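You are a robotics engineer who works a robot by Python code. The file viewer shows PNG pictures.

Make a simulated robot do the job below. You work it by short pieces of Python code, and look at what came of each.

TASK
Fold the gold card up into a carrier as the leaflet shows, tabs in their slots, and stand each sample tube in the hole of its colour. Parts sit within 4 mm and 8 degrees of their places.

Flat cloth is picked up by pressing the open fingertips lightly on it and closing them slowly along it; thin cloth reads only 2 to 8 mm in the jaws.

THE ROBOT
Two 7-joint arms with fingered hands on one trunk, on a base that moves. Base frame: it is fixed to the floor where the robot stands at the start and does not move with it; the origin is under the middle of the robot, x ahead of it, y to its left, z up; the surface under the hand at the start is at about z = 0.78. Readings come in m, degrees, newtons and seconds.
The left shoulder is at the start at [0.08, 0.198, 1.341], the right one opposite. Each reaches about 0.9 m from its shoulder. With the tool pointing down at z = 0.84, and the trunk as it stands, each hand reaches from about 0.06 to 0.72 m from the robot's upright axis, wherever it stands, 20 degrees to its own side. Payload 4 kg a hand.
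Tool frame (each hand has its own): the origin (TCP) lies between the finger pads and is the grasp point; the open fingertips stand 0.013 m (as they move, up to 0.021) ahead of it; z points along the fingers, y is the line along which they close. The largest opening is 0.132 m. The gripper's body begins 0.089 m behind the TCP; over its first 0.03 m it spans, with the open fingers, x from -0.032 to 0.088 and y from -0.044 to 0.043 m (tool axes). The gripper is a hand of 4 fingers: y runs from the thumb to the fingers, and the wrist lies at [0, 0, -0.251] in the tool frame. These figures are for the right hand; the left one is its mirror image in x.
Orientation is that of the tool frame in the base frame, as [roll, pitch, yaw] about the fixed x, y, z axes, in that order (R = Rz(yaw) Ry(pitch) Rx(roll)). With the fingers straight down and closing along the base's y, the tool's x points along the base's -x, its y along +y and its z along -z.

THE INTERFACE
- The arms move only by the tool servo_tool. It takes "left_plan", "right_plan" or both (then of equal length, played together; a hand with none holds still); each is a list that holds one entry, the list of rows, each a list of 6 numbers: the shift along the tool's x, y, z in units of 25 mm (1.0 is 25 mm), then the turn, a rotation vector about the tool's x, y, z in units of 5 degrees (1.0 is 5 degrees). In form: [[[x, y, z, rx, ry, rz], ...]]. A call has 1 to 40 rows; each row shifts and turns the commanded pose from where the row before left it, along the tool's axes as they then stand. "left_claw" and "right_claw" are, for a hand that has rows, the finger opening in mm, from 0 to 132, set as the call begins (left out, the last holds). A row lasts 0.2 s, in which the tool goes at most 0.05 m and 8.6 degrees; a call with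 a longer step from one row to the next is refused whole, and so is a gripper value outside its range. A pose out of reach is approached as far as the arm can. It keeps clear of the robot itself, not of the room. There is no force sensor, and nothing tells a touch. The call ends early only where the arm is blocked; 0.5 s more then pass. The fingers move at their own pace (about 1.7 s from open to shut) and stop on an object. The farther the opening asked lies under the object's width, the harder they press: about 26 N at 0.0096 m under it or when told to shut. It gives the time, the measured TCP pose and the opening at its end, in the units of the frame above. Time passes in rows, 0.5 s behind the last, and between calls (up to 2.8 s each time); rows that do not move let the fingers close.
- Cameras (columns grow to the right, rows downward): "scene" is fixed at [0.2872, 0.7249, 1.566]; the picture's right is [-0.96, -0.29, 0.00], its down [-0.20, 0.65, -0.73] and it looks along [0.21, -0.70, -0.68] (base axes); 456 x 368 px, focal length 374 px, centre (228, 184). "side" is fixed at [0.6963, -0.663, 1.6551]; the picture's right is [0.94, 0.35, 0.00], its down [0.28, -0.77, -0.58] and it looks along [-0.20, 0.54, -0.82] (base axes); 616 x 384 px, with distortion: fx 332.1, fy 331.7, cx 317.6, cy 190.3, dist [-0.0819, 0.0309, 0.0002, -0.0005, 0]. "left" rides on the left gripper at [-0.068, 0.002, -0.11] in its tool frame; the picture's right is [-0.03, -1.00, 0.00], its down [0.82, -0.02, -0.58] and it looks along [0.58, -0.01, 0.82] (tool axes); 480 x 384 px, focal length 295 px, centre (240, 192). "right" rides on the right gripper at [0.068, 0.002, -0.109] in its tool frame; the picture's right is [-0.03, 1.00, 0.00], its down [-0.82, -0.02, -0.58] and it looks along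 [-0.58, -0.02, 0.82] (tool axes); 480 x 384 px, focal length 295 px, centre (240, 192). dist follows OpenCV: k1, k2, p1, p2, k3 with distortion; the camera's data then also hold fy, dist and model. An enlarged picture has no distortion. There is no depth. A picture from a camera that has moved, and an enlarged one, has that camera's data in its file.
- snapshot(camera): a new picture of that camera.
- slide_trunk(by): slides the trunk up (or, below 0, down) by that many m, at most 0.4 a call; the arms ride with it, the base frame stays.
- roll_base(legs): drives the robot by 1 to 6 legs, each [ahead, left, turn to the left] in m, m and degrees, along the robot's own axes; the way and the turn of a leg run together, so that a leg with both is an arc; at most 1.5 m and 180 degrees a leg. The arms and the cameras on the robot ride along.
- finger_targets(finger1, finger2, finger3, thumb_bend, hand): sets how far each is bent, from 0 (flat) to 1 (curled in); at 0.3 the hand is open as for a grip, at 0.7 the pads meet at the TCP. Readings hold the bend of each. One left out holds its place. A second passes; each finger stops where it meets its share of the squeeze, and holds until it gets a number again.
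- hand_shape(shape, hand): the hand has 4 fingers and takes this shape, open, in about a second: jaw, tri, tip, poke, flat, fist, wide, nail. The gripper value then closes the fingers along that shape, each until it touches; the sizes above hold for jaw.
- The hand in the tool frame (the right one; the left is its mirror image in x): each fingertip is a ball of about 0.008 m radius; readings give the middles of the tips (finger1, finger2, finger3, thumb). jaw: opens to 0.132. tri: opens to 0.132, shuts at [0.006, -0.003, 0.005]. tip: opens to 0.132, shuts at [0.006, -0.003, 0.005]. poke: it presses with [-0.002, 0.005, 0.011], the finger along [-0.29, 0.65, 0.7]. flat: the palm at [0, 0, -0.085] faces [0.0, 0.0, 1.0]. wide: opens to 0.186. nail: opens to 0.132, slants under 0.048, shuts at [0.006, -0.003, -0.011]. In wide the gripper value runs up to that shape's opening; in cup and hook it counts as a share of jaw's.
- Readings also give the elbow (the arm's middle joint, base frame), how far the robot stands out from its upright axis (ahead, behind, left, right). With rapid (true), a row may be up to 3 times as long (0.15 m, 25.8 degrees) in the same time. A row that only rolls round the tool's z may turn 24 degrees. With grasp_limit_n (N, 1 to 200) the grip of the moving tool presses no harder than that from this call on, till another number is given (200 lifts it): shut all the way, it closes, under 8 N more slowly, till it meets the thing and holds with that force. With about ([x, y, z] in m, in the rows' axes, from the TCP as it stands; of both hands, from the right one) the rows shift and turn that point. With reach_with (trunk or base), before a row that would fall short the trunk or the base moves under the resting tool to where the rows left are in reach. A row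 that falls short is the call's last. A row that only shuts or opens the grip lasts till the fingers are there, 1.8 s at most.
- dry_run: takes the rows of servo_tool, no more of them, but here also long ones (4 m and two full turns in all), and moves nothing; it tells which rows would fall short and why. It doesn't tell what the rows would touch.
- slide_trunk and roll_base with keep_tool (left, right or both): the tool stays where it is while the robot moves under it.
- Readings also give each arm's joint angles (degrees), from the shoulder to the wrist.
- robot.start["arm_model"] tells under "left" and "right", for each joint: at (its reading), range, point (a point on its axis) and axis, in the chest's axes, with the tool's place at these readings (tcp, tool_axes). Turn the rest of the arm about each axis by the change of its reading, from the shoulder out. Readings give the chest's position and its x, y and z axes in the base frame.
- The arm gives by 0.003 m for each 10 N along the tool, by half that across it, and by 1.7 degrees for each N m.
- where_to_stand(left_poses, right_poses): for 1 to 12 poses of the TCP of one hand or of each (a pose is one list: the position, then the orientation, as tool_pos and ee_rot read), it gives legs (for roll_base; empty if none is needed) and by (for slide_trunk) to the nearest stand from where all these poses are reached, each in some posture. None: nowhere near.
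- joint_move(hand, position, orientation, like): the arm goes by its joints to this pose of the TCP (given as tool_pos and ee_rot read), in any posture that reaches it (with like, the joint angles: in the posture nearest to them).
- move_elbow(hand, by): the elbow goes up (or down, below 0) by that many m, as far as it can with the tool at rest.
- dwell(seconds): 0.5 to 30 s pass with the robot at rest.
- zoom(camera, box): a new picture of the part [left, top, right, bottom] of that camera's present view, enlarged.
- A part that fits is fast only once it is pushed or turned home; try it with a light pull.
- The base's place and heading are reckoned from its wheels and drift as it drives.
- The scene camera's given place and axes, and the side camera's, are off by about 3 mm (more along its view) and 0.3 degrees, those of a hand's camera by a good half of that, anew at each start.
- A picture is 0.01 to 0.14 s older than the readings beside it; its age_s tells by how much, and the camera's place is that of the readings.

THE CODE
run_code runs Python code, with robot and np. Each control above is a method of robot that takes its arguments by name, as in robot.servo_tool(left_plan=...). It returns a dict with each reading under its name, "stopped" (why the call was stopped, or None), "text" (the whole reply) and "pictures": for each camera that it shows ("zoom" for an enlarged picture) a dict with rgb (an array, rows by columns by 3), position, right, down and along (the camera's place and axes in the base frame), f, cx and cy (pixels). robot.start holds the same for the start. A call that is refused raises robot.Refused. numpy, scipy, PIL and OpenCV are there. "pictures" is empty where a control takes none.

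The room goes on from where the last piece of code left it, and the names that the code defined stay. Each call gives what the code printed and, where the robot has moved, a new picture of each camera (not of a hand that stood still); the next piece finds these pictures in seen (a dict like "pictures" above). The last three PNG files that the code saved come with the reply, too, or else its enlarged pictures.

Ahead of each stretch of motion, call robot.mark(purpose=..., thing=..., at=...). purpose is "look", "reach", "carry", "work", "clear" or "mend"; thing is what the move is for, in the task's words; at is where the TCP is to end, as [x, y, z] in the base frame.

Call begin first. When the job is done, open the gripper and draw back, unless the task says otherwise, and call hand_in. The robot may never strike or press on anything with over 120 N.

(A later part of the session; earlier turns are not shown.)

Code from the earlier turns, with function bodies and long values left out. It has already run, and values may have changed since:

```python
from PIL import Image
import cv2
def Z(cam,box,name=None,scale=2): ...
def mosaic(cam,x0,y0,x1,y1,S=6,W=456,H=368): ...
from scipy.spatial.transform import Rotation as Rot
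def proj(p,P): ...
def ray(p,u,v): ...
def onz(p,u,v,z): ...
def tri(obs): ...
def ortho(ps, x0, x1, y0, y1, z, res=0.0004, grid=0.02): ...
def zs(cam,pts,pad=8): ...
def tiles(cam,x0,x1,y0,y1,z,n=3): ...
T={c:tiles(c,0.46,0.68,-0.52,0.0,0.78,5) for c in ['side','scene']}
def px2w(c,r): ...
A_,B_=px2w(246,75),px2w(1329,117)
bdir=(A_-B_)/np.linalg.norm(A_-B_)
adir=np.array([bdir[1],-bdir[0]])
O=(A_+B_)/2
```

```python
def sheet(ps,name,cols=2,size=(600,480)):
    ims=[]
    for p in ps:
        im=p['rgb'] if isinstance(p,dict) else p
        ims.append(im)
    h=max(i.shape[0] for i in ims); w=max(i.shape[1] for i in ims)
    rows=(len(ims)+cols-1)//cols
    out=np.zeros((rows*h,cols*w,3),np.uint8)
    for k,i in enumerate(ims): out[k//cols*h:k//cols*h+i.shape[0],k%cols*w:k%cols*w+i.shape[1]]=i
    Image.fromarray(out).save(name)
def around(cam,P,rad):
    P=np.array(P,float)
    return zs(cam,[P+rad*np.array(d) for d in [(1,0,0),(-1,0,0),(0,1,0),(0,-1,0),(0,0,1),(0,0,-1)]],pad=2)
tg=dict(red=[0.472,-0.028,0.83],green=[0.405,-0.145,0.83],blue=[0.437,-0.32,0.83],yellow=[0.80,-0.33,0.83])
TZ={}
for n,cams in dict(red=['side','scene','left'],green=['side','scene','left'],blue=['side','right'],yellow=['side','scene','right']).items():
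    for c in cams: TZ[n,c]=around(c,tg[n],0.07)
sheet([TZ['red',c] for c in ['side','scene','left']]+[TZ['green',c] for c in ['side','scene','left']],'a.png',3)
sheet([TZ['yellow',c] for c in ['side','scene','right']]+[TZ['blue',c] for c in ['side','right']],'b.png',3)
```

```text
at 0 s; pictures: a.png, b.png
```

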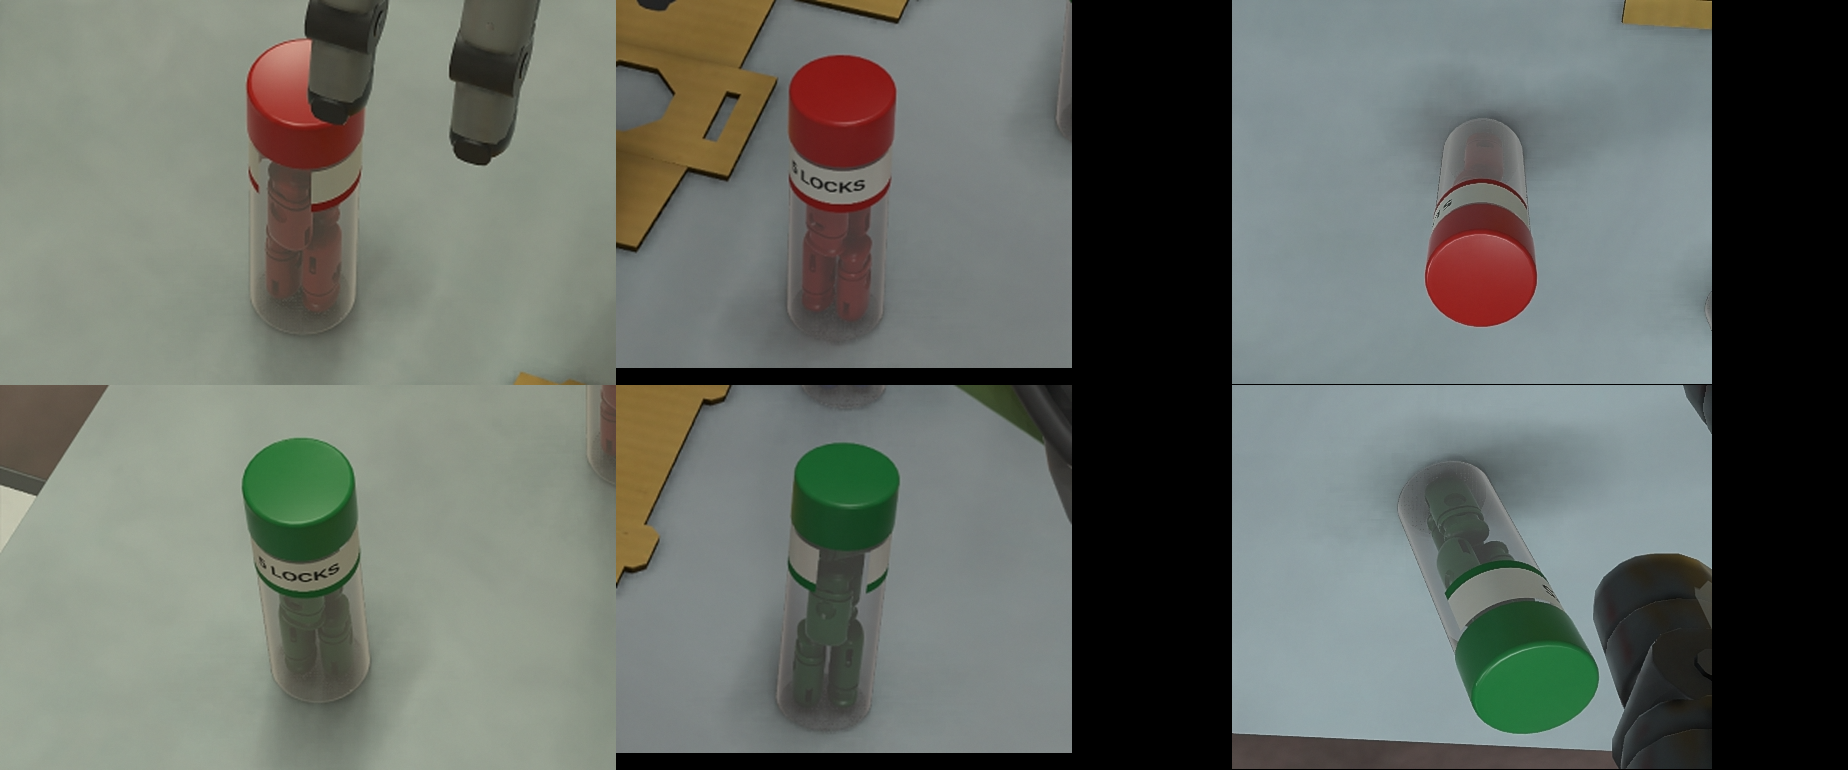

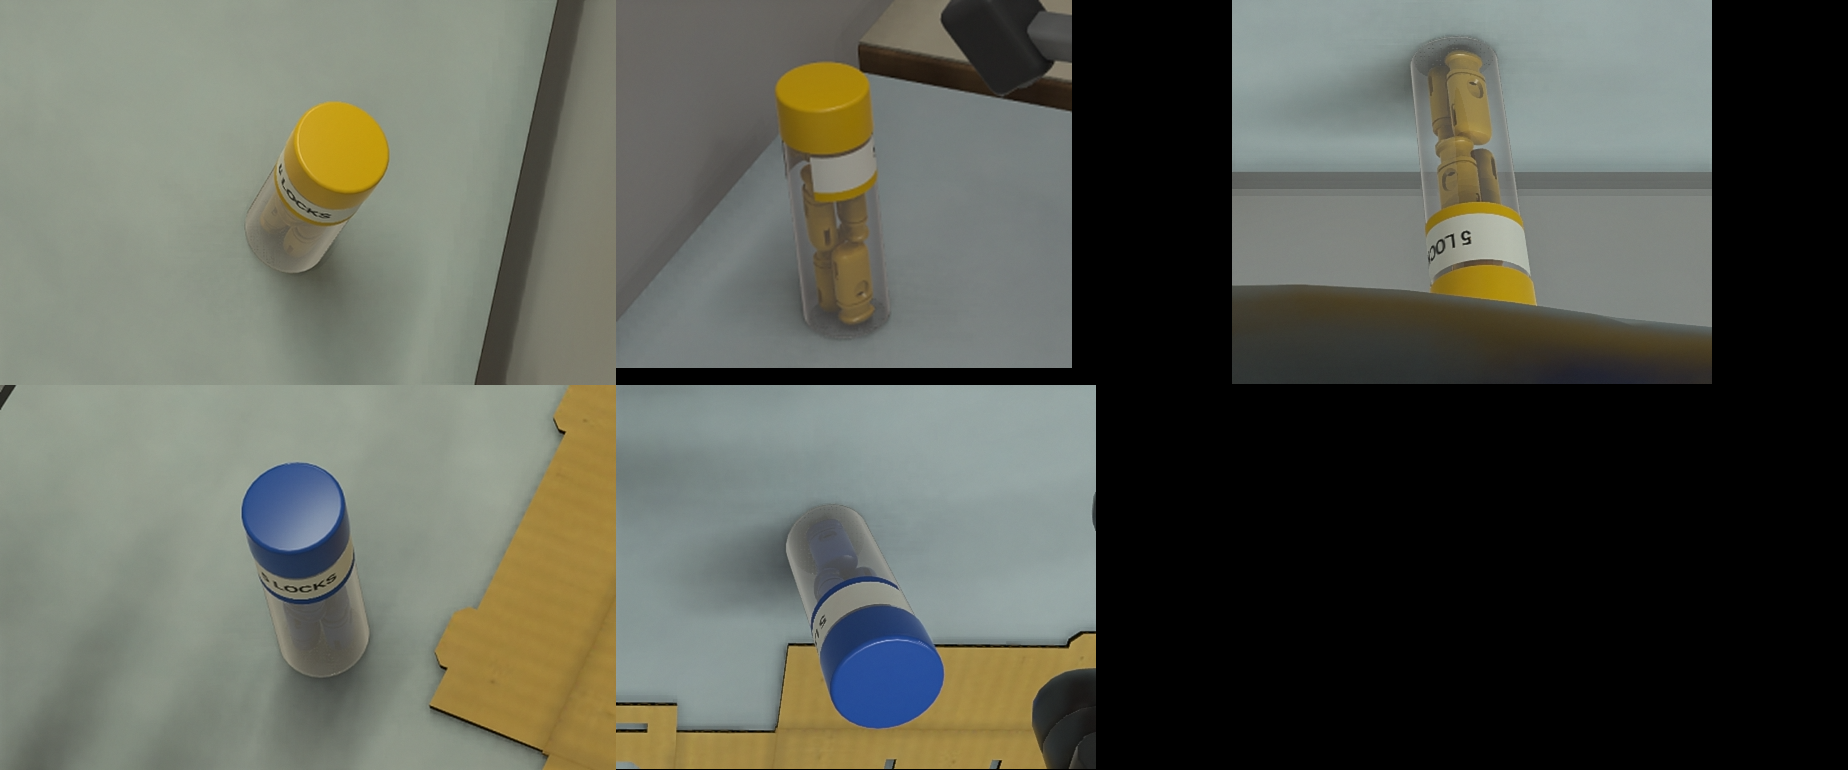

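```python
obs=dict(red=[(TZ['red','side'],305,82),(TZ['red','scene'],842.5-616,90),(TZ['red','left'],1481-1232,280)],
 green=[(TZ['green','side'],298.5,481-385),(TZ['green','scene'],846.5-616,475-385),(TZ['green','left'],1535-1232,688-385)],
 blue=[(TZ['blue','side'],294,507-385),(TZ['blue','right'],886.5-616,683-385)],
 yellow=[(TZ['yellow','side'],341,147),(TZ['yellow','scene'],823-616,86)])
TUBE={}
for n,o in obs.items():
    X,e=tri(o); TUBE[n]=X; print(n,X.round(4),e)
    for p,u,v in o: print('   ',onz(p,u,v,0.873).round(4))
p=TZ['green','side']; print('cap dia',112/p['f']*np.dot(TUBE['green']-p['position'],p['along']),'body',97/p['f']*np.dot(TUBE['green']-[0,0,0.09]-p['position'],p['along']))
sd=robot.start['pictures']['side']; sc=robot.start['pictures']['scene']
for n,(u,v,z) in dict(corner=(199,277,0.778),farR=(414,369,0.778),farL=(475,80,0.778),nearL=(330,52,0.778),chairleg=(141,208,0),chairleg2=(90,266,0),chairback=(63,104,0.82),leafN=(376,162,0.778),leafF=(431,178,0.778),leaftop=(461,40,1.03),baseR=(179,232,0.25)).items():
    print(n,onz(sd,u,v,z).round(3))
for (u,v) in [(302,310),(330,277),(297,345)]: print(onz(sc,u,v,0.25).round(3),onz(sc,u,v,0.3).round(3))
print(robot.start['arm_model']['left'].keys())
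```

```text
red [ 0.4729 -0.0287  0.8757] [0.0034, 0.0017, 0.0027]
    [ 0.4688 -0.0241  0.873 ]
    [ 0.4746 -0.0299  0.873 ]
    [ 0.4733 -0.0307  0.873 ]
green [ 0.4082 -0.1451  0.8761] [0.0034, 0.0025, 0.0031]
    [ 0.4036 -0.1407  0.873 ]
    [ 0.4096 -0.1454  0.873 ]
    [ 0.4072 -0.1493  0.873 ]
blue [ 0.4364 -0.321   0.8784] [0.0005, 0.0005]
    [ 0.4346 -0.3181  0.873 ]
    [ 0.44   -0.3197  0.873 ]
yellow [ 0.8027 -0.3296  0.8742] [0.0004, 0.0004]
    [ 0.8025 -0.3292  0.873 ]
    [ 0.804  -0.3314  0.873 ]
cap dia 0.03343797341314796 body 0.03114417999148701
corner [ 0.276 -0.471  0.778]
farR [ 0.879 -0.492  0.778]
farL [0.922 0.713 0.778]
nearL [0.26  0.683 0.778]
chairleg [-0.659 -0.055  0.   ]
chairleg2 [-0.692 -0.465  0.   ]
chairback [-0.605 -0.065  0.82 ]
leafN [0.629 0.101 0.778]
leafF [0.821 0.098 0.778]
leaftop [0.793 0.541 1.03 ]
baseR [-0.19  -0.194  0.25 ]
[ 0.225 -0.038  0.25 ] [ 0.228 -0.009  0.3  ]
[ 0.138 -0.216  0.25 ] [ 0.144 -0.18   0.3  ]
[0.222 0.101 0.25 ] [0.224 0.124 0.3  ]
dict_keys(['at', 'range', 'point', 'axis', 'slides', 'tcp', 'tool_axes'])
at 0 s; pictures: none, as the robot has not moved
```

```python
from scipy.optimize import least_squares
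AM=robot.start['arm_model']
def fk(hand,q):
    m=AM[hand]; Rm=np.eye(3); t=np.zeros(3); pts=[]
    for i in range(7):
        p=np.array(m['point'][i]); ax=np.array(m['axis'][i]); ax/=np.linalg.norm(ax)
        pts.append(Rm@p+t)
        Ri=Rot.from_rotvec(ax*np.radians(q[i]-m['at'][i])).as_matrix()
        t=t+Rm@(p-Ri@p); Rm=Rm@Ri
    return Rm@np.array(m['tcp'])+t, Rm@np.array(m['tool_axes']).T, np.array(pts)
def ik(hand,P,Rm,chest,q0=None):
    m=AM[hand]; rg=np.array(m['range']); q0=np.array(m['at'] if q0 is None else q0,float)
    def f(q):
        p,r,_=fk(hand,q)
        return np.r_[(p+chest-P)*1000,Rot.from_matrix(r.T@Rm).as_rotvec()*300,(q-q0)*0.002]
    s=least_squares(f,np.clip(q0,rg[:,0]+1.1,rg[:,1]-1.1),bounds=(rg[:,0]+1,rg[:,1]-1),max_nfev=60)
    return s.x,np.linalg.norm(s.fun[:6])
R0=np.diag([-1.,1,-1])
def RZ(d): return Rot.from_euler('z',d,degrees=True).as_matrix()
def RY(d): return Rot.from_euler('y',d,degrees=True).as_matrix()
def RX(d): return Rot.from_euler('x',d,degrees=True).as_matrix()
def ori(yaw,back=0,left=0,cy=-2.2):
    # yaw about vertical from start attitude; wrist leaning toward robot by back, to the left by left (card axes)
    return RZ(cy)@RX(-left)@RY(-back)@RZ(yaw)@R0
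def rpy(Rm): return Rot.from_matrix(Rm).as_euler('xyz',degrees=True)
print(-ori(90,20,0)[:,2],-ori(90,0,25)[:,2],ori(90)[:,1])
tests=[('left',[0.61,-0.2,0.8],ori(90,0,25)),('left',[0.6,-0.04,0.8],ori(180,0,20)),('left',[0.6,-0.2,0.92],ori(180,0,20)),('left',[0.6,-0.26,0.8],ori(180,0,0)),('left',[0.473,-0.029,0.86],ori(180)),('left',[0.408,-0.145,0.86],ori(180)),('left',[0.63,-0.2,0.93],ori(180)),
('right',[0.5,-0.26,0.79],ori(90,20)),('right',[0.5,-0.26,0.79],ori(90,45)),('right',[0.6,-0.48,0.79],ori(0,0,-20)),('right',[0.6,-0.3,0.92],ori(0,0,-10)),('right',[0.61,-0.3,0.8],ori(90,0,-25)),('right',[0.803,-0.33,0.86],ori(0)),('right',[0.803,-0.33,0.86],ori(0,20)),('right',[0.803,-0.33,0.86],ori(0,35)),('right',[0.437,-0.32,0.86],ori(0))]
for ch in [(0.03,-0.25,1.34),(0.03,-0.25,1.25),(0.03,-0.2,1.28)]:
    print(ch)
    for h,P,Rm in tests:
        q,e=ik(h,np.array(P),Rm,np.array(ch)); print('  ',h,P,q.round(0),round(e,1))
p=Z('side',[190,265,290,345],'a.png',1.6)
```

```text
[-0.34176805  0.0131294   0.93969262] [0.01622339 0.42230676 0.90630779] [-0.99926292  0.03838781  0.        ]
(0.03, -0.25, 1.34)
   left [0.61, -0.2, 0.8] [ -6.  35. -12.  71. 163. 114. -32.] 28.9
   left [0.6, -0.04, 0.8] [ 11.  26.  10.  54. 161. 116.  39.] 0.0
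   left [0.6, -0.2, 0.92] [ -7.  27.   8.  77. 147. 140.  48.] 0.0
   left [0.6, -0.26, 0.8] [-23.  35.   3.  50. 146. 107.  77.] 0.0
   left [0.473, -0.029, 0.86] [  3.   2.  10. 103. 115. 154.  19.] 0.0
   left [0.408, -0.145, 0.86] [-17.  -5.   6. 116. 110. 159.  35.] 0.0
   left [0.63, -0.2, 0.93] [-16.  38.   6.  67. 124. 142.  48.] 0.0
   right [0.5, -0.26, 0.79] [-32. -20.  48.  64. 142.  90.   9.] 0.0
   right [0.5, -0.26, 0.79] [-42. -27.  36.  75. 126.  65.  40.] 0.0
   right [0.6, -0.48, 0.79] [ 14.  26.  10.  52. 163. 112.  42.] 0.0
   right [0.6, -0.3, 0.92] [-12.  15.  40.  53. 141. 133.  58.] 0.0
   right [0.61, -0.3, 0.8] [ -6.  34. -12.  73. 163. 113. -27.] 30.7
   right [0.803, -0.33, 0.86] [-10.  71. -12.  19. 157.  82.  78.] 75.0
   right [0.803, -0.33, 0.86] [-11.  68. -12.  19. 158.  63.  89.] 17.6
   right [0.803, -0.33, 0.86] [-12.  42.  10.  31. 154.  57.  94.] 0.0
   right [0.437, -0.32, 0.86] [-21. -20.  48.  81. 127. 139.  60.] 0.0
(0.03, -0.25, 1.25)
   left [0.61, -0.2, 0.8] [ -5.  24.  15.  65. 161. 127. -37.] 0.0
   left [0.6, -0.04, 0.8] [ 11.  25.  12.  69. 146. 141.  28.] 0.0
   left [0.6, -0.2, 0.92] [ -7.  22.  33.  67. 129. 163.  33.] 0.0
   left [0.6, -0.26, 0.8] [-23.  34.   7.  64. 131. 133.  62.] 0.0
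   left [0.473, -0.029, 0.86] [  3. -23.  67.  73. 107. 163.  11.] 0.0
   left [0.408, -0.145, 0.86] [-17. -37.  73.  82. 107. 163.  32.] 0.0
   left [0.63, -0.2, 0.93] [-16.  32.  33.  52. 107. 163.  30.] 0.0
   right [0.5, -0.26, 0.79] [-32. -23.  57.  72. 134. 109.  -2.] 0.0
   right [0.5, -0.26, 0.79] [-42. -36.  52.  82. 125.  78.  27.] 0.0
   right [0.6, -0.48, 0.79] [ 14.  14.  38.  47. 154. 128.  36.] 0.0
   right [0.6, -0.3, 0.92] [-12.  17.  49.  53. 124. 156.  42.] 0.0
   right [0.61, -0.3, 0.8] [ -5.  18.  27.  58. 163. 122. -31.] 0.0
   right [0.803, -0.33, 0.86] [ -9.  78. -12.  19. 152.  94.  74.] 56.0
   right [0.803, -0.33, 0.86] [-11.  63.   2.  25. 151.  83.  80.] 0.0
   right [0.803, -0.33, 0.86] [-12.  35.  24.  40. 149.  76.  85.] 0.0
   right [0.437, -0.32, 0.86] [-21. -26.  69.  75. 107. 163.  40.] 0.0
(0.03, -0.2, 1.28)
   left [0.61, -0.2, 0.8] [-11.  38. -12.  75. 163. 119. -28.] 8.4
   left [0.6, -0.04, 0.8] [  5.  23.  12.  67. 153. 131.  40.] 0.0
   left [0.6, -0.2, 0.92] [-13.  31.  10.  78. 138. 152.  47.] 0.0
   left [0.6, -0.26, 0.8] [-28.  39.   5.  52. 140. 118.  76.] 0.0
   left [0.473, -0.029, 0.86] [ -4. -16.  50.  83. 107. 163.  19.] 0.0
   left [0.408, -0.145, 0.86] [-26. -25.  55.  87. 107. 163.  40.] 0.0
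   left [0.63, -0.2, 0.93] [-21.  45.   4.  67. 112. 157.  41.] 0.0
   right [0.5, -0.26, 0.79] [-25. -28.  55.  74. 140. 101.  -5.] 0.0
   right [0.5, -0.26, 0.79] [-34. -38.  44.  88. 132.  68.  25.] 0.0
   right [0.6, -0.48, 0.79] [ 19.  20.  32.  41. 157. 122.  33.] 0.0
   right [0.6, -0.3, 0.92] [ -6.  12.  50.  52. 130. 149.  42.] 0.0
   right [0.61, -0.3, 0.8] [  1.  23.  12.  65. 163. 123. -37.] 0.0
   right [0.803, -0.33, 0.86] [ -5.  76. -12.  19. 153.  90.  71.] 56.3
   right [0.803, -0.33, 0.86] [ -7.  60.   2.  24. 154.  79.  77.] 0.0
   right [0.803, -0.33, 0.86] [ -7.  32.  24.  39. 154.  71.  81.] 0.0
   right [0.437, -0.32, 0.86] [-13. -24.  55.  86. 108. 162.  33.] 0.0
at 0 s; pictures: a.png
```

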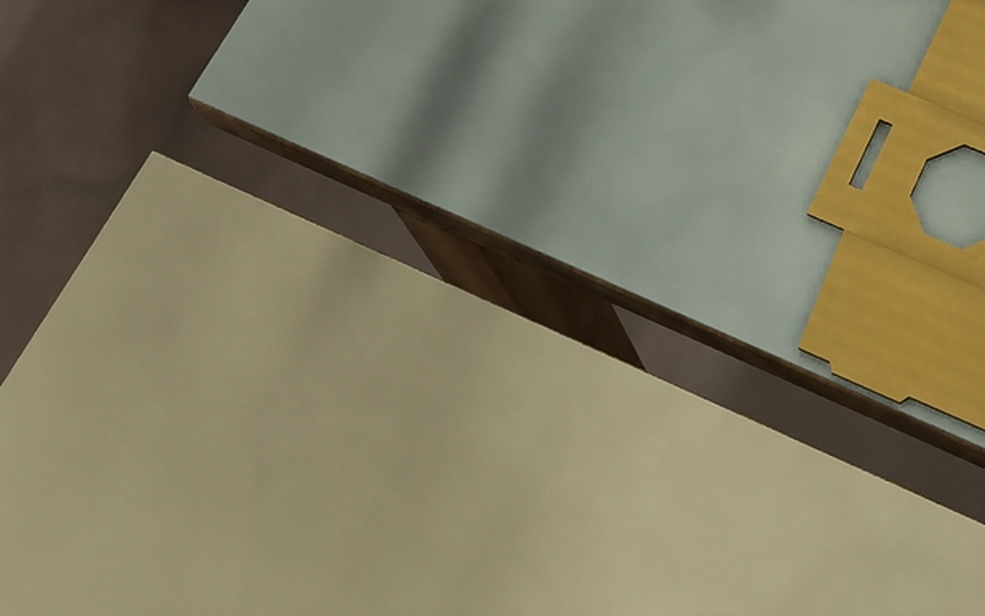

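```python
import copy, scipy.ndimage as ndi
TH=0.003
def octa(a,b,af=35.3):
    r=af/2/np.cos(np.pi/8); return [(a+r*np.cos(t),b+r*np.sin(t)) for t in np.pi/8-np.arange(9)*np.pi/4]
def rect(a0,a1,b0,b1): return [(a0,b0),(a0,b1),(a1,b1),(a1,b0),(a0,b0)]
# flat coordinates (a from far edge, b left) in mm; free edges only, per panel, for left side; mirrored for right
HB=[78.6,124.1,178.6]; HF=-131.7
def wing(s):
    m=lambda L:[(a,s*b) for a,b in L]
    return {'e':[m([(0,78.6),(0,124.1)]),m([(-128.5,78.6),(-128.5,124.1)])],
     't':[m([(0,124.1),(0,178.6)]),m([(-128.5,124.1),(-143.1,124.1),(-143.1,178.6),(-128.5,178.6)]),m(octa(-32.5,151.2)),m(octa(-94,151.2)),m(rect(-134.3,-128.6,137,163.3))],
     'i':[m([(-3,178.6),(-6.3,221.7),(-18.5,221.7),(-20.4,224.5),(-46,224.5),(-48,221.7),(-83,221.7),(-85,224.5),(-111,224.5),(-113,221.7),(-125.3,221.7),(-128.3,178.6)])]}
PAN={'base':[[(0,-78.6),(0,78.6)]]+[rect(a0,a1,s*22.3,s*26.9) for s in(1,-1) for a0,a1 in[(-49.4,-17.5),(-114.2,-82.3)]],
 'F':[[(HF,78.6),(-174.5,78.6),(-174.5,64),(-178,64),(-181.8,60),(-181.8,43),(-178,39),(-174.5,39),(-174.5,-39),(-178,-39),(-181.8,-43),(-181.8,-60),(-178,-64),(-174.5,-64),(-174.5,-78.6),(HF,-78.6)]]}
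for s,n in((1,'L'),(-1,'R')):
    for k,v in wing(s).items(): PAN[n+k]=v
def place(pan,ab,S,side=1):
    # S: dict x,y,z(mid plane),yaw, F, L1..3,R1..3 ; side=+1 the face that began on top
    ab=np.asarray(ab,float)/1000; P=np.c_[ab,np.full(len(ab),side*TH/2)]
    def rot(P,c,Rm): return (P-c)@Rm.T+c
    if pan=='F': P=rot(P,np.array([HF/1000,0,0]),RY(S['F']))
    elif pan!='base':
        s=1 if pan[0]=='L' else -1; n='eti'.index(pan[1])
        for k in range(n,-1,-1): P=rot(P,np.array([0,s*HB[k]/1000,0]),RX(s*S[pan[0]+str(k+1)]))
    return P@(RZ(S['yaw'])@RY(S.get('pitch',0))@RX(S.get('roll',0))).T+[S['x'],S['y'],S['z']]
S0=dict(x=0.660,y=-0.260,z=0.7795,yaw=-2.2,F=0,L1=0,L2=0,L3=0,R1=0,R2=0,R3=0)
def samples(pan,step=4):
    out=[]
    for L in PAN[pan]:
        for p,q in zip(L[:-1],L[1:]):
            p=np.array(p);q=np.array(q);l=np.linalg.norm(q-p)
            if l<7: continue
            for t in np.arange(2.5,l-2,step): out.append(np.r_[p+(q-p)*t/l,(q-p)/l])
    return np.array(out)
def gold(rgb):
    f=rgb.astype(np.float32); return ndi.gaussian_filter(np.clip((f[...,0]+f[...,1])/2-f[...,2],0,None),0.6)
def edges(p,S,pans=None,win=0.004,thr=40):
    g=gold(p['rgb']); H,W=g.shape; res=[]
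    for pan in pans or PAN:
        sm=samples(pan); P=place(pan,sm[:,:2],S); nn=np.c_[-sm[:,3],sm[:,2]]
        ts=np.linspace(-win,win,41)*1000
        for s_,n_ in zip(sm,nn):
            uv=proj(p,place(pan,s_[:2]+ts[:,None]*n_,S))
            if uv.min()<3 or uv[:,0].max()>W-3 or uv[:,1].max()>H-3: continue
            v=ndi.map_coordinates(g,[uv[:,1]-.5,uv[:,0]-.5],order=1)
            if v[:3].mean()<v[-3:].mean(): v=v[::-1]; uv=uv[::-1]
            hi=np.median(v[:4])
            if hi<thr or v.min()>0.3*hi: continue
            k=np.argmax(v<0.5*hi)
            if k<3 or k>38: continue
            fr=(v[k-1]-0.5*hi)/(v[k-1]-v[k]); res.append((pan,s_,uv[k-1]+fr*(uv[k]-uv[k-1])))
    return res
def corr(p,c):
    # c: shift (m, camera axes) and rotvec (rad, camera axes)
    q=dict(p); M=np.array([p['right'],p['down'],p['along']]).T
    q['position']=np.asarray(p['position'])+M@c[:3]; M=M@Rot.from_rotvec(c[3:6]).as_matrix()
    q['right'],q['down'],q['along']=M.T; return q
def eres(p,E,S):
    out=[]
    for pan in set(e[0] for e in E).__class__(sorted(set(e[0] for e in E))):
        sm=np.array([e[1] for e in E if e[0]==pan]); uv=np.array([e[2] for e in E if e[0]==pan])
        P=place(pan,sm[:,:2],S); u0=proj(p,P); t=proj(p,place(pan,sm[:,:2]+sm[:,2:],S))-u0; t/=np.linalg.norm(t,axis=1)[:,None]
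        d=uv-u0; out.append((d[:,0]*t[:,1]-d[:,1]*t[:,0])*((P-p['position'])@p['along'])/p['f']*1000)
    return np.concatenate(out) if out else np.zeros(0)
def fitcard(ps,S,keys=('x','y','z','yaw'),pans=None,wins=(0.005,0.003,0.002),verbose=True):
    S=dict(S); sc_=np.array([0.001 if k in 'xyz' else 1 for k in keys])
    for w in wins:
        Es=[edges(p,S,pans,w) for p in ps]; x0=np.array([S.get(k,0) for k in keys])
        def f(x):
            s=dict(S); s.update(zip(keys,x0+x*sc_)); return np.concatenate([eres(p,E,s) for p,E in zip(ps,Es)]+[x*0.02])
        r=least_squares(f,np.zeros(len(keys)),loss='soft_l1',f_scale=0.3); S.update(zip(keys,x0+r.x*sc_))
    if verbose: print({k:round(float(S[k]),4) for k in keys},len(r.fun),'med',np.median(abs(r.fun)).round(2))
    return S,Es
def overlay(p,S,name=None,scale=2,extra=(),sides=(1,)):
    im=cv2.resize(p['rgb'],None,fx=scale,fy=scale,interpolation=cv2.INTER_CUBIC)
    for pan in PAN:
        for L in PAN[pan]:
            for sd_ in sides:
                P=place(pan,L,S,sd_)
                if ((P-p['position'])@p['along']).min()<0.01: continue
                cv2.polylines(im,[((proj(p,P)*scale-0.5)*16).astype(np.int32)],False,(255,0,255) if sd_>0 else (0,255,255),1,cv2.LINE_AA,4)
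    for P in extra:
        u=proj(p,P)*scale; cv2.drawMarker(im,(int(u[0]),int(u[1])),(0,255,0),cv2.MARKER_CROSS,10,1)
    if name: Image.fromarray(im).save(name)
    return im
P0={'side':T['side'],'scene':T['scene'],
 'right':[robot.zoom(camera='right',box=b)['pictures']['zoom'] for b in([170,170,290,280],[275,160,420,280])],
 'left':[robot.zoom(camera='left',box=b)['pictures']['zoom'] for b in([235,0,365,100],[350,0,480,120])]}
F0={}
for c in P0:
    print(c); F0[c]=fitcard(P0[c],S0)
    fitcard(P0[c],S0,keys=('x','y','yaw'))
```

```text
side
{'x': 0.6582, 'y': -0.2598, 'z': 0.7793, 'yaw': -2.2168} 980 med 0.11
{'x': 0.6583, 'y': -0.2599, 'yaw': -2.2166} 978 med 0.11
scene
{'x': 0.6635, 'y': -0.2674, 'z': 0.7718, 'yaw': -2.2845} 1125 med 0.16
{'x': 0.661, 'y': -0.2584, 'yaw': -2.2214} 978 med 0.36
right
{'x': 0.6629, 'y': -0.2598, 'z': 0.7756, 'yaw': -2.1239} 317 med 0.16
{'x': 0.6587, 'y': -0.2595, 'yaw': -1.8019} 297 med 0.59
left
{'x': 0.6644, 'y': -0.2629, 'z': 0.7807, 'yaw': -2.0698} 144 med 0.11
{'x': 0.6641, 'y': -0.2635, 'yaw': -2.1217} 143 med 0.17
at 0 s; pictures: 089_zoom.png, 090_zoom.png, 091_zoom.png
```

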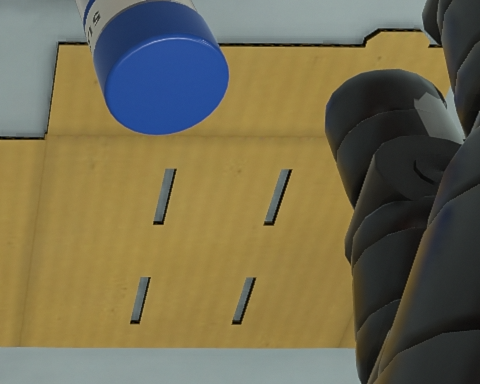

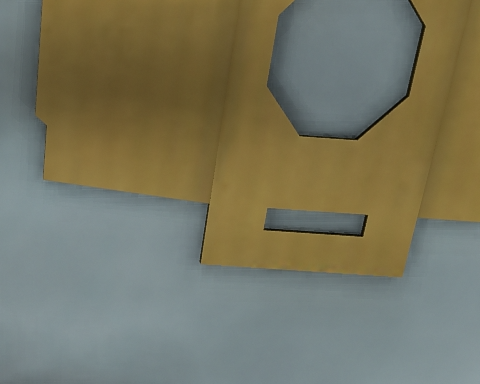

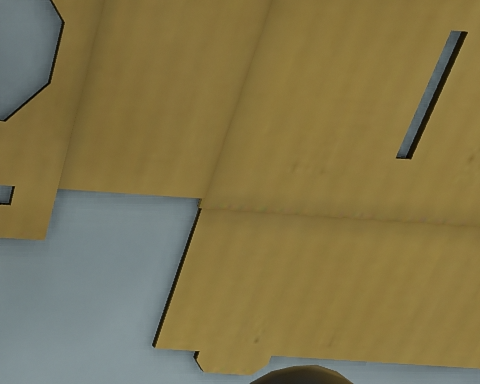

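```python
def show(r):
    print('stopped:',r.get('stopped'))
    for k in ['time_s','left_tool_pos','left_ee_rot','left_width','left_joint angles','right_tool_pos','right_ee_rot','right_width','right_joint angles','chest position']:
        if k in r: print(' ',k,np.round(r[k],4).tolist() if not isinstance(r[k],str) else r[k])
robot.mark(purpose='reach',thing='gold card',at=[0.528,-0.031,0.979])
r=robot.roll_base(legs=[[0.06,-0.25,0]],keep_tool='both')
print(r['text']); last=r
```

```text
time_s: 1.4
left_tool_pos: [0.5291, -0.0288, 0.9781]
left_ee_rot: [180.0, -0.1, 180.0]
left_width: 0.1319
left_shape: jaw
left_bend: [0.3, 0.3, 0.3, 0.3]
left_fingertips: [[-0.0182, 0.0733, 0.0051], [0.018, 0.0741, 0.0046], [0.0181, -0.0742, 0.0048], [-0.0183, -0.0741, 0.0053]]
left_joint angles: [-24.2, 12.0, 45.8, 60.4, 104.6, 165.1, -141.2]
left_elbow: [0.2675, 0.0897, 1.1199]
right_tool_pos: [0.3641, -0.3913, 0.9787]
right_ee_rot: [-179.9, -0.2, -180.0]
right_width: 0.1319
right_shape: jaw
right_bend: [0.3, 0.3, 0.3, 0.3]
right_fingertips: [[0.0173, 0.0742, 0.0051], [-0.0183, 0.0742, 0.005], [-0.018, -0.0745, 0.0054], [0.0179, -0.0737, 0.0046]]
right_joint angles: [31.0, -40.4, 84.7, 74.0, 104.8, 165.0, -16.2]
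right_elbow: [0.1159, -0.244, 1.1185]
trunk travel left (down, up): [-0.75, 0.09]
robot x, y, heading: [0.0064, -0.0288, 0.3]
stands out: [0.616, 0.275, 0.288, 0.445]
chest position: [0.0101, -0.0296, 1.3414]
chest axes: [[1.0, 0.0003, -0.0019], [-0.0003, 1.0, -0.0004], [0.0019, 0.0004, 1.0]]
cut short: leg 1
at 1 s; pictures: scene, side
```

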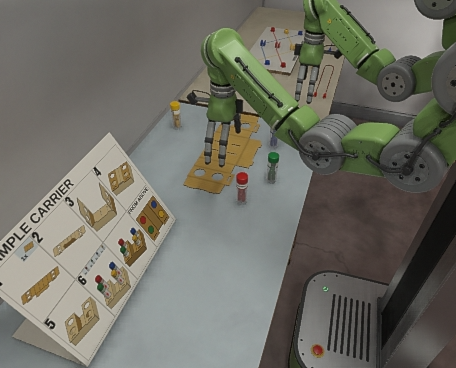

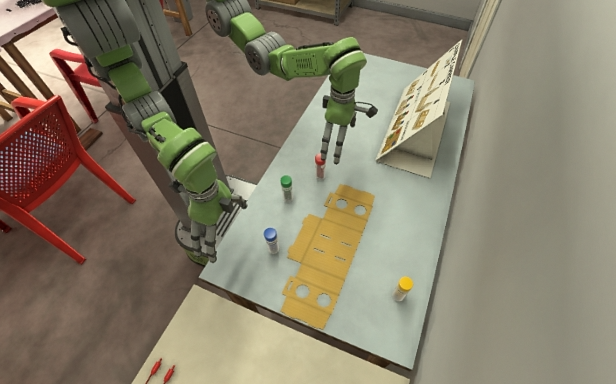

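```python
robot.mark(purpose='reach',thing='gold card',at=[0.583,-0.25,0.978])
r=robot.roll_base(legs=[[0.053,-0.221,0]])
print(r['text']); last=r
```

```text
time_s: 3.8
left_tool_pos: [0.5848, -0.2567, 0.9771]
left_ee_rot: [179.8, 0.0, 179.8]
left_width: 0.1319
left_shape: jaw
left_bend: [0.3, 0.3, 0.3, 0.3]
left_fingertips: [[-0.0182, 0.0733, 0.0051], [0.018, 0.0741, 0.0046], [0.0181, -0.0742, 0.0048], [-0.0183, -0.0741, 0.0053]]
left_joint angles: [-24.2, 12.1, 45.7, 60.5, 104.6, 165.1, -141.1]
left_elbow: [0.3211, -0.1375, 1.1163]
right_tool_pos: [0.4181, -0.6203, 0.9769]
right_ee_rot: [179.9, -0.2, 179.9]
right_width: 0.1319
right_shape: jaw
right_bend: [0.3, 0.3, 0.3, 0.3]
right_fingertips: [[0.0173, 0.0742, 0.0051], [-0.0183, 0.0742, 0.005], [-0.018, -0.0745, 0.0054], [0.0179, -0.0737, 0.0046]]
right_joint angles: [31.1, -40.3, 84.7, 73.9, 104.8, 165.0, -16.3]
right_elbow: [0.1697, -0.4681, 1.1183]
trunk travel left (down, up): [-0.75, 0.09]
robot x, y, heading: [0.0642, -0.2586, -0.3]
stands out: [0.617, 0.275, 0.284, 0.448]
chest position: [0.0649, -0.2571, 1.341]
chest axes: [[1.0, -0.0012, -0.0022], [0.0012, 1.0, 0.0024], [0.0021, -0.0024, 1.0]]
at 4 s; pictures: scene, right, left, side
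```

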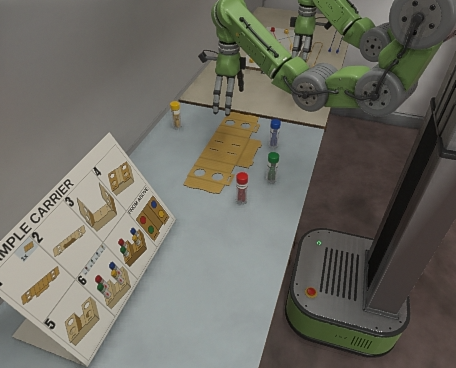

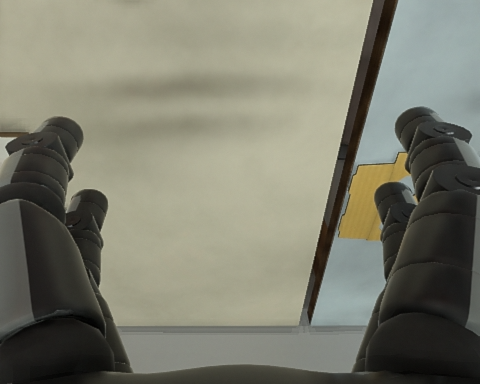

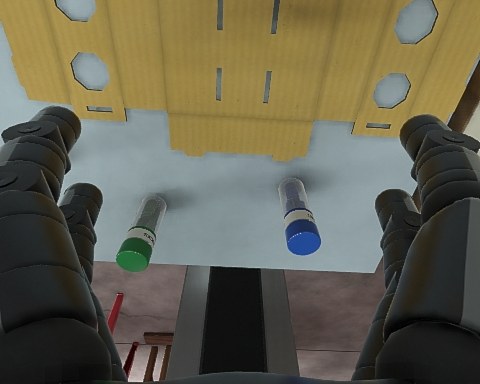

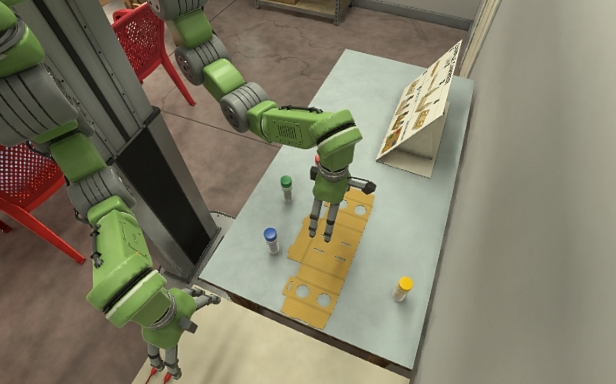

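```python
def ZZ(cam,b): return robot.zoom(camera=cam,box=b)['pictures']['zoom']
P1={'left':[ZZ('left',b) for b in([0,0,170,136],[150,0,330,170],[310,0,480,140])],'right':[ZZ('right',[320,140,440,250])]}
S1,E=fitcard(P1['left'],dict(S0,x=0.663,y=-0.262),wins=(0.007,0.004,0.002))
fitcard(P1['left'],S1,keys=('x','y','z','yaw','roll','pitch'))
fitcard(P1['right'],dict(S1),keys=('x','y'),wins=(0.007,0.004,0.002))
robot.mark(purpose='reach',thing='front flap of the gold card',at=[0.47,-0.26,0.90])
r=robot.hand_shape(shape='nail',hand='right'); last=r
print({k:v for k,v in r.items() if k.startswith('right')})
```

```text
{'x': 0.6646, 'y': -0.2638, 'z': 0.7793, 'yaw': -2.1403} 319 med 0.11
{'x': 0.6647, 'y': -0.2638, 'z': 0.779, 'yaw': -2.133, 'roll': -0.03, 'pitch': 0.1647} 322 med 0.1
{'x': 0.6628, 'y': -0.2632} 64 med 0.22
{'right_tool_pos': [0.4182, -0.616, 0.979], 'right_ee_rot': [180.0, -0.2, 179.9], 'right_width': 0.1319, 'right_shape': 'nail', 'right_bend': [0.3, 0.3, 0.3, 0.3], 'right_fingertips': [[0.0173, 0.0742, 0.0051], [-0.0183, 0.0742, 0.005], [-0.018, -0.0745, 0.0054], [0.0179, -0.0737, 0.0046]], 'right_joint angles': [31.1, -40.4, 84.7, 74.0, 104.8, 165.0, -16.3], 'right_elbow': [0.1697, -0.4681, 1.1183]}
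at 5 s; pictures: scene, side, 097_zoom.png, 098_zoom.png, 099_zoom.png
```

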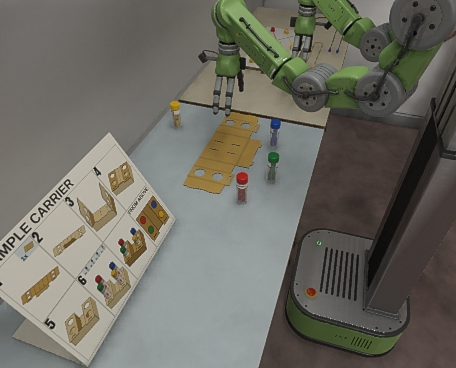

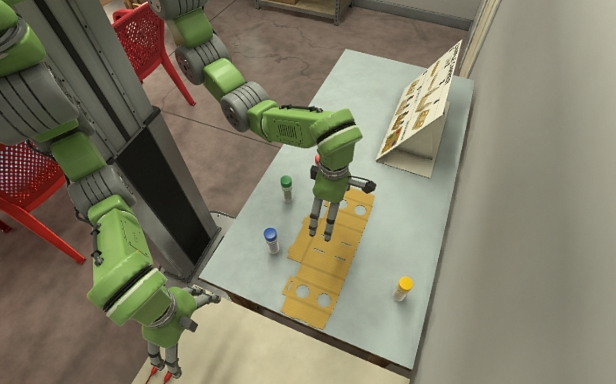

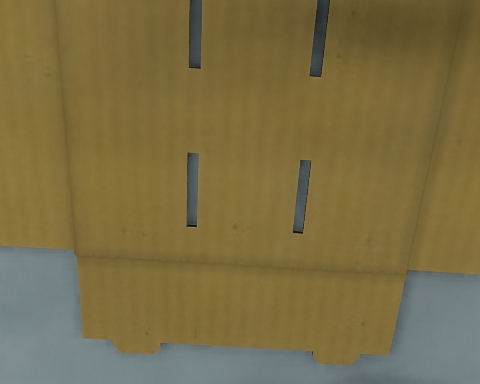

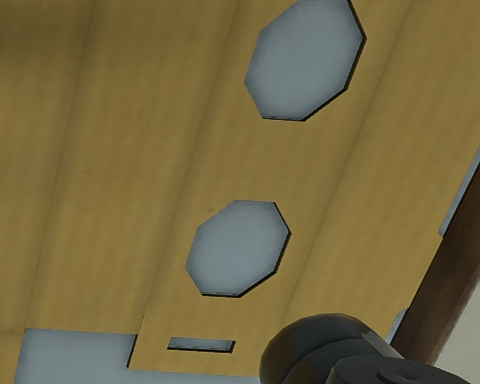

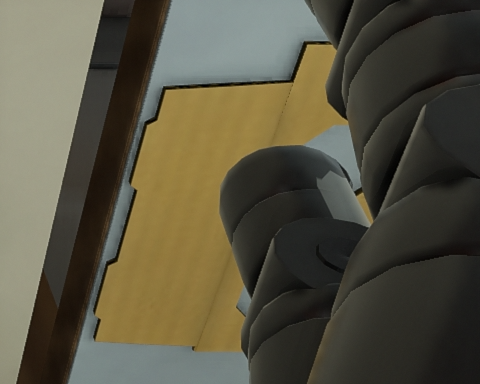

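```python
from scipy.spatial.transform import Slerp
from scipy.interpolate import PchipInterpolator
P1={'left':[ZZ('left',b) for b in([0,0,170,136],[150,0,330,170],[310,0,480,140])],'right':[ZZ('right',[320,140,440,250])]}
S1,E=fitcard(P1['left'],S1,wins=(0.007,0.004,0.002))
fitcard(P1['right'],dict(S1),keys=('x','y'),wins=(0.007,0.004,0.002))
def meas(h,r=None):
    r=r or last; return np.array(r[h+'_tool_pos']),Rot.from_euler('xyz',r[h+'_ee_rot'],degrees=True).as_matrix()
CMD={h:meas(h) for h in('left','right')}
def W(a,b,z,S=None):
    S=S or SC; return RZ(S['yaw'])@np.array([a/1000,b/1000,0])+[S['x'],S['y'],ZT+z/1000]
def Cc(P,S=None):
    S=S or SC; return ((np.asarray(P)-[S['x'],S['y'],ZT])@RZ(S['yaw'])*1000).round(1)
def dense(start,wps,vs=None):
    # returns fine poses and cumulative "row cost"; wps: (P,R[,mm per row])
    ps=[start]+[(np.array(w[0],float),w[1]) for w in wps]; c=[0]
    for i,w in enumerate(wps):
        v=(w[2] if len(w)>2 else 35)/1000
        c.append(c[-1]+max(np.linalg.norm(ps[i+1][0]-ps[i][0])/v,np.degrees(Rot.from_matrix(ps[i][1].T@ps[i+1][1]).magnitude())/6.5,0.05))
    return ps,np.array(c)
def poses(start,wps,n=None,smooth=True):
    ps,c=dense(start,wps); N=n or max(1,int(np.ceil(c[-1]))+(2 if c[-1]>3 else 0))
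    w=np.ones(N)
    if N>5: w[0]=w[-1]=0.35; w[1]=w[-2]=0.75
    t=np.minimum(np.cumsum(w)/w.sum()*c[-1],c[-1])
    Pm=np.array([p for p,_ in ps])
    Pt=PchipInterpolator(c,Pm)(t) if smooth else np.array([np.interp(t,c,Pm[:,k]) for k in range(3)]).T
    Rt=Slerp(c,Rot.from_matrix([r_ for _,r_ in ps]))(t).as_matrix()
    return list(zip(Pt,Rt))
def rows(start,pl):
    p,Rm=start; out=[]
    for P,Q in pl:
        out.append(np.r_[Rm.T@(P-p)/0.025,np.degrees(Rot.from_matrix(Rm.T@Q).as_rotvec())/5].round(5).tolist()); p,Rm=P,Q
    return out
def tips(h,r=None):
    r=r or last; p,Rm=meas(h,r); return np.array(r[h+'_fingertips'])@Rm.T+p
def report(hs=('left','right')):
    for h in hs:
        p,Rm=meas(h); print(h,'pos',p.round(4),'err mm',((p-CMD[h][0])*1000).round(1),'rot err',np.degrees(Rot.from_matrix(Rm@CMD[h][1].T).as_rotvec()).round(1),'w',last[h+'_width'],'q',np.round(last[h+'_joint angles']).tolist())
        print('    tips(card mm)',Cc(tips(h)).tolist())
def go(L=None,R=None,lc=None,rc=None,dry=False,smooth=True,pad=0,quiet=False,**kw):
    global last
    ws={h:w for h,w in(('left',L),('right',R)) if w is not None}
    N=max(len(poses(CMD[h],w)) for h,w in ws.items())
    pl={h:poses(CMD[h],w,N,smooth) for h,w in ws.items()}
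    for h in pl: pl[h]+= [pl[h][-1]]*pad
    a={h+'_plan':[rows(CMD[h],pl[h])] for h in pl}
    if dry: print(N,robot.dry_run(**a)['text']); return
    if lc is not None: a['left_claw']=lc
    if rc is not None: a['right_claw']=rc
    r=robot.servo_tool(**a,**kw); last=r
    for h in pl: CMD[h]=pl[h][-1]
    tl=r['text'].strip().split('\n')[-1]
    if r['stopped'] or not tl.startswith('chest axes'): print('!!',r['stopped'],tl)
    if not quiet: print('rows',N,'t',r['time_s']); report(list(pl))
    return r
SC=dict(S1); SC['x']=0.6638; ZT=0.7775
go(L=[(W(-48,38,135),ori(90,0,25))],R=[(W(-165,-5,185),ori(90,15,0))],dry=True)
```

```text
{'x': 0.6656, 'y': -0.2636, 'z': 0.7785, 'yaw': -2.0341} 320 med 0.1
{'x': 0.6624, 'y': -0.2638} 65 med 0.25
16 right hand would fall short: row 3, 4 (row 3: the arm would meet the robot's body; short by 0.025 m and 6.0 degrees; no clear posture reaches the last pose from here; it does with the base 0.1 m ahead and 0.0 to the left; it does with the tool turned by [-1.0, -15.0, 0.0] degrees about the base axes; with reach_with the robot looks for a place from which the rows are in reach)
left fingertips at the last pose, as now bent (base frame): [[0.543, -0.206, 0.901], [0.542, -0.239, 0.916], [0.69, -0.244, 0.916], [0.691, -0.211, 0.901]]
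right fingertips at the last pose, as now bent (base frame): [[0.426, -0.279, 0.939], [0.428, -0.243, 0.939], [0.571, -0.248, 0.978], [0.569, -0.284, 0.978]]
at 5 s; pictures: scene, side, 103_zoom.png, 104_zoom.png, 105_zoom.png
```

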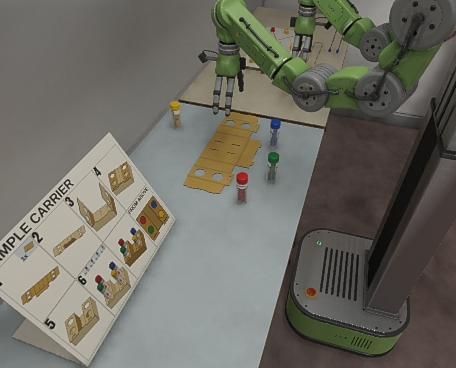

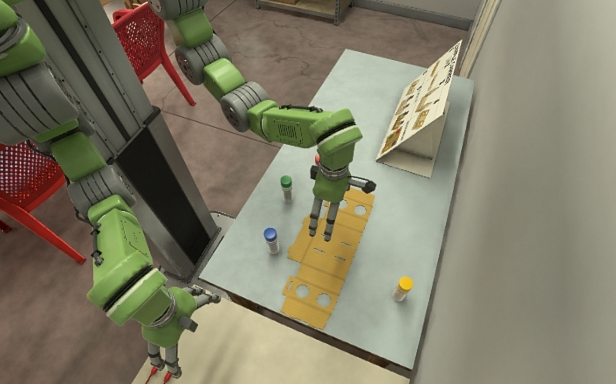

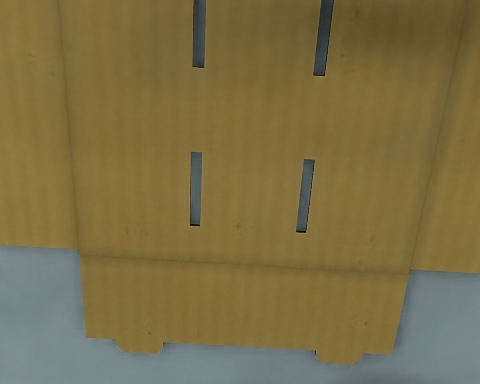

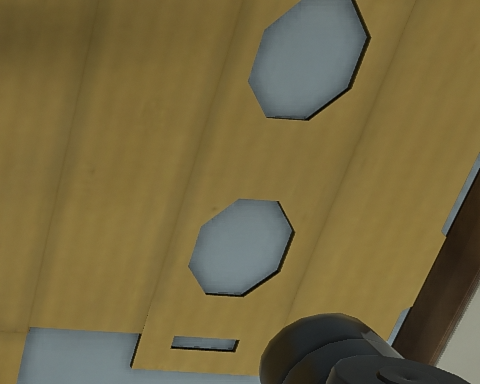

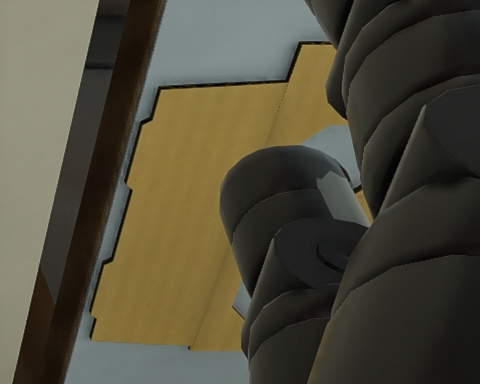

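```python
print(CMD)
go(L=[(W(-48,38,135),ori(90,0,25))],dry=True)
print('--'); go(R=[(W(-165,-5,185),ori(90,15,0))],dry=True)
print('--'); go(R=[([0.48,-0.52,0.955],ori(30,10,0)),(W(-165,-25,150),ori(90,20,0))],dry=True)
print('--'); go(R=[([0.48,-0.52,0.955],ori(30,10,0)),(W(-165,-60,150),ori(90,20,-10))],dry=True)
print('--'); go(L=[(W(-48,38,135),ori(90,0,25))],R=[([0.48,-0.52,0.955],ori(30,10,0)),(W(-165,-25,150),ori(90,20,0))],dry=True)
```

```text
{'left': (array([ 0.5833, -0.2556,  0.9782]), array([[-9.99993908e-01,  3.49064610e-03,  6.09233293e-06],
       [ 3.49065142e-03,  9.99992385e-01,  1.74531773e-03],
       [-4.23516474e-22,  1.74532837e-03, -9.99998477e-01]])), 'right': (array([ 0.4182, -0.616 ,  0.979 ]), array([[-9.99992385e-01,  1.74532837e-03, -3.49064610e-03],
       [ 1.74531773e-03,  9.99998477e-01,  6.09233293e-06],
       [ 3.49065142e-03,  1.22463600e-16, -9.99993908e-01]]))}
16 every row is in reach
left fingertips at the last pose, as now bent (base frame): [[0.543, -0.206, 0.901], [0.542, -0.239, 0.916], [0.69, -0.244, 0.916], [0.691, -0.211, 0.901]]
--
16 right hand would fall short: row 3, 4 (row 3: the arm would meet the robot's body; short by 0.025 m and 6.0 degrees; no clear posture reaches the last pose from here; it does with the base 0.1 m ahead and 0.0 to the left; it does with the tool turned by [-1.0, -15.0, 0.0] degrees about the base axes; with reach_with the robot looks for a place from which the rows are in reach)
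right fingertips at the last pose, as now bent (base frame): [[0.426, -0.279, 0.939], [0.428, -0.243, 0.939], [0.571, -0.248, 0.978], [0.569, -0.284, 0.978]]
--
16 every row is in reach
right fingertips at the last pose, as now bent (base frame): [[0.428, -0.299, 0.898], [0.43, -0.263, 0.898], [0.569, -0.268, 0.949], [0.567, -0.304, 0.949]]
--
16 every row is in reach
right fingertips at the last pose, as now bent (base frame): [[0.427, -0.328, 0.895], [0.428, -0.293, 0.901], [0.567, -0.307, 0.951], [0.565, -0.342, 0.945]]
--
16 every row is in reach
left fingertips at the last pose, as now bent (base frame): [[0.543, -0.206, 0.901], [0.542, -0.239, 0.916], [0.69, -0.244, 0.916], [0.691, -0.211, 0.901]]
right fingertips at the last pose, as now bent (base frame): [[0.428, -0.299, 0.898], [0.43, -0.263, 0.898], [0.569, -0.268, 0.949], [0.567, -0.304, 0.949]]
at 5 s; pictures: scene, side
```

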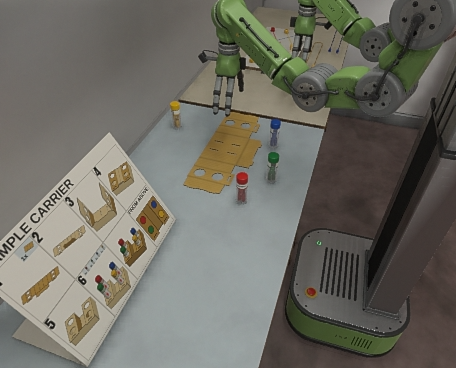

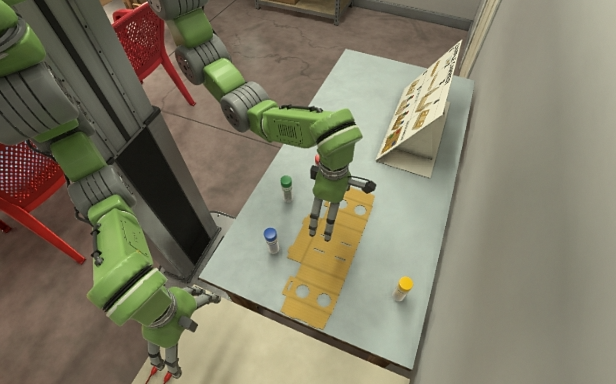

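```python
robot.mark(purpose='reach',thing='front flap of the gold card',at=W(-165,-20,160).tolist())
r=go(L=[(W(-48,38,125),ori(90,0,25))],R=[([0.485,-0.52,0.96],ori(30,10,0)),(W(-165,-20,160),ori(90,15,0))],lc=40,rc=36)
print(r['text'])
```

```text
rows 16 t 9.1
left pos [ 0.6162 -0.2235  0.9028] err mm [-1.   0.4  0.3] rot err [-0.  -0.1  0.2] w 0.0389 q [-7.0, 18.0, 19.0, 72.0, 157.0, 132.0, -36.0]
    tips(card mm) [[-77.1, 52.6, 113.8], [-76.7, 19.7, 127.1], [-22.1, 20.2, 128.2], [-21.0, 52.7, 113.8]]
right pos [ 0.4976 -0.2797  0.9361] err mm [-0.6 -2.  -1.4] rot err [ 0.1 -0.3 -0. ] w 0.0362 q [-31.0, -30.0, 67.0, 79.0, 126.0, 128.0, -15.0]
    tips(card mm) [[-193.3, -40.2, 162.8], [-193.0, -4.5, 162.7], [-143.0, -3.9, 176.1], [-143.9, -40.0, 176.3]]
time_s: 9.1
left_tool_pos: [0.6162, -0.2235, 0.9028]
left_ee_rot: [-179.9, -25.0, -92.0]
left_width: 0.0389
left_shape: jaw
left_bend: [0.58, 0.58, 0.58, 0.58]
left_fingertips: [[-0.0178, 0.0281, 0.0043], [0.0177, 0.0277, 0.0062], [0.0177, -0.0269, 0.0051], [-0.0178, -0.028, 0.0044]]
left_joint angles: [-7.2, 17.6, 18.7, 72.3, 157.4, 132.1, -35.7]
left_elbow: [0.319, -0.0805, 1.0691]
right_tool_pos: [0.4976, -0.2797, 0.9361]
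right_ee_rot: [-164.7, 0.1, -92.2]
right_width: 0.0362
right_shape: nail
right_bend: [0.64, 0.64, 0.64, 0.48]
right_fingertips: [[0.0183, 0.0256, -0.0114], [-0.0174, 0.0255, -0.0112], [-0.0182, -0.0263, -0.0109], [0.0179, -0.0256, -0.0114]]
right_joint angles: [-31.3, -30.4, 66.9, 78.6, 126.0, 127.6, -14.7]
right_elbow: [0.1786, -0.4262, 1.0834]
left joints allow a turn about the tool's z of: [140.0, -210.0]
right joints allow a turn about the tool's z of: [210.0, -160.0]
trunk travel left (down, up): [-0.75, 0.09]
robot x, y, heading: [0.0641, -0.2585, -0.3]
stands out: [0.622, 0.275, 0.275, 0.321]
chest position: [0.065, -0.2537, 1.3425]
chest axes: [[1.0, -0.001, -0.0021], [0.001, 1.0, -0.0001], [0.0021, 0.0001, 1.0]]
at 9 s; pictures: scene, right, left, side
```

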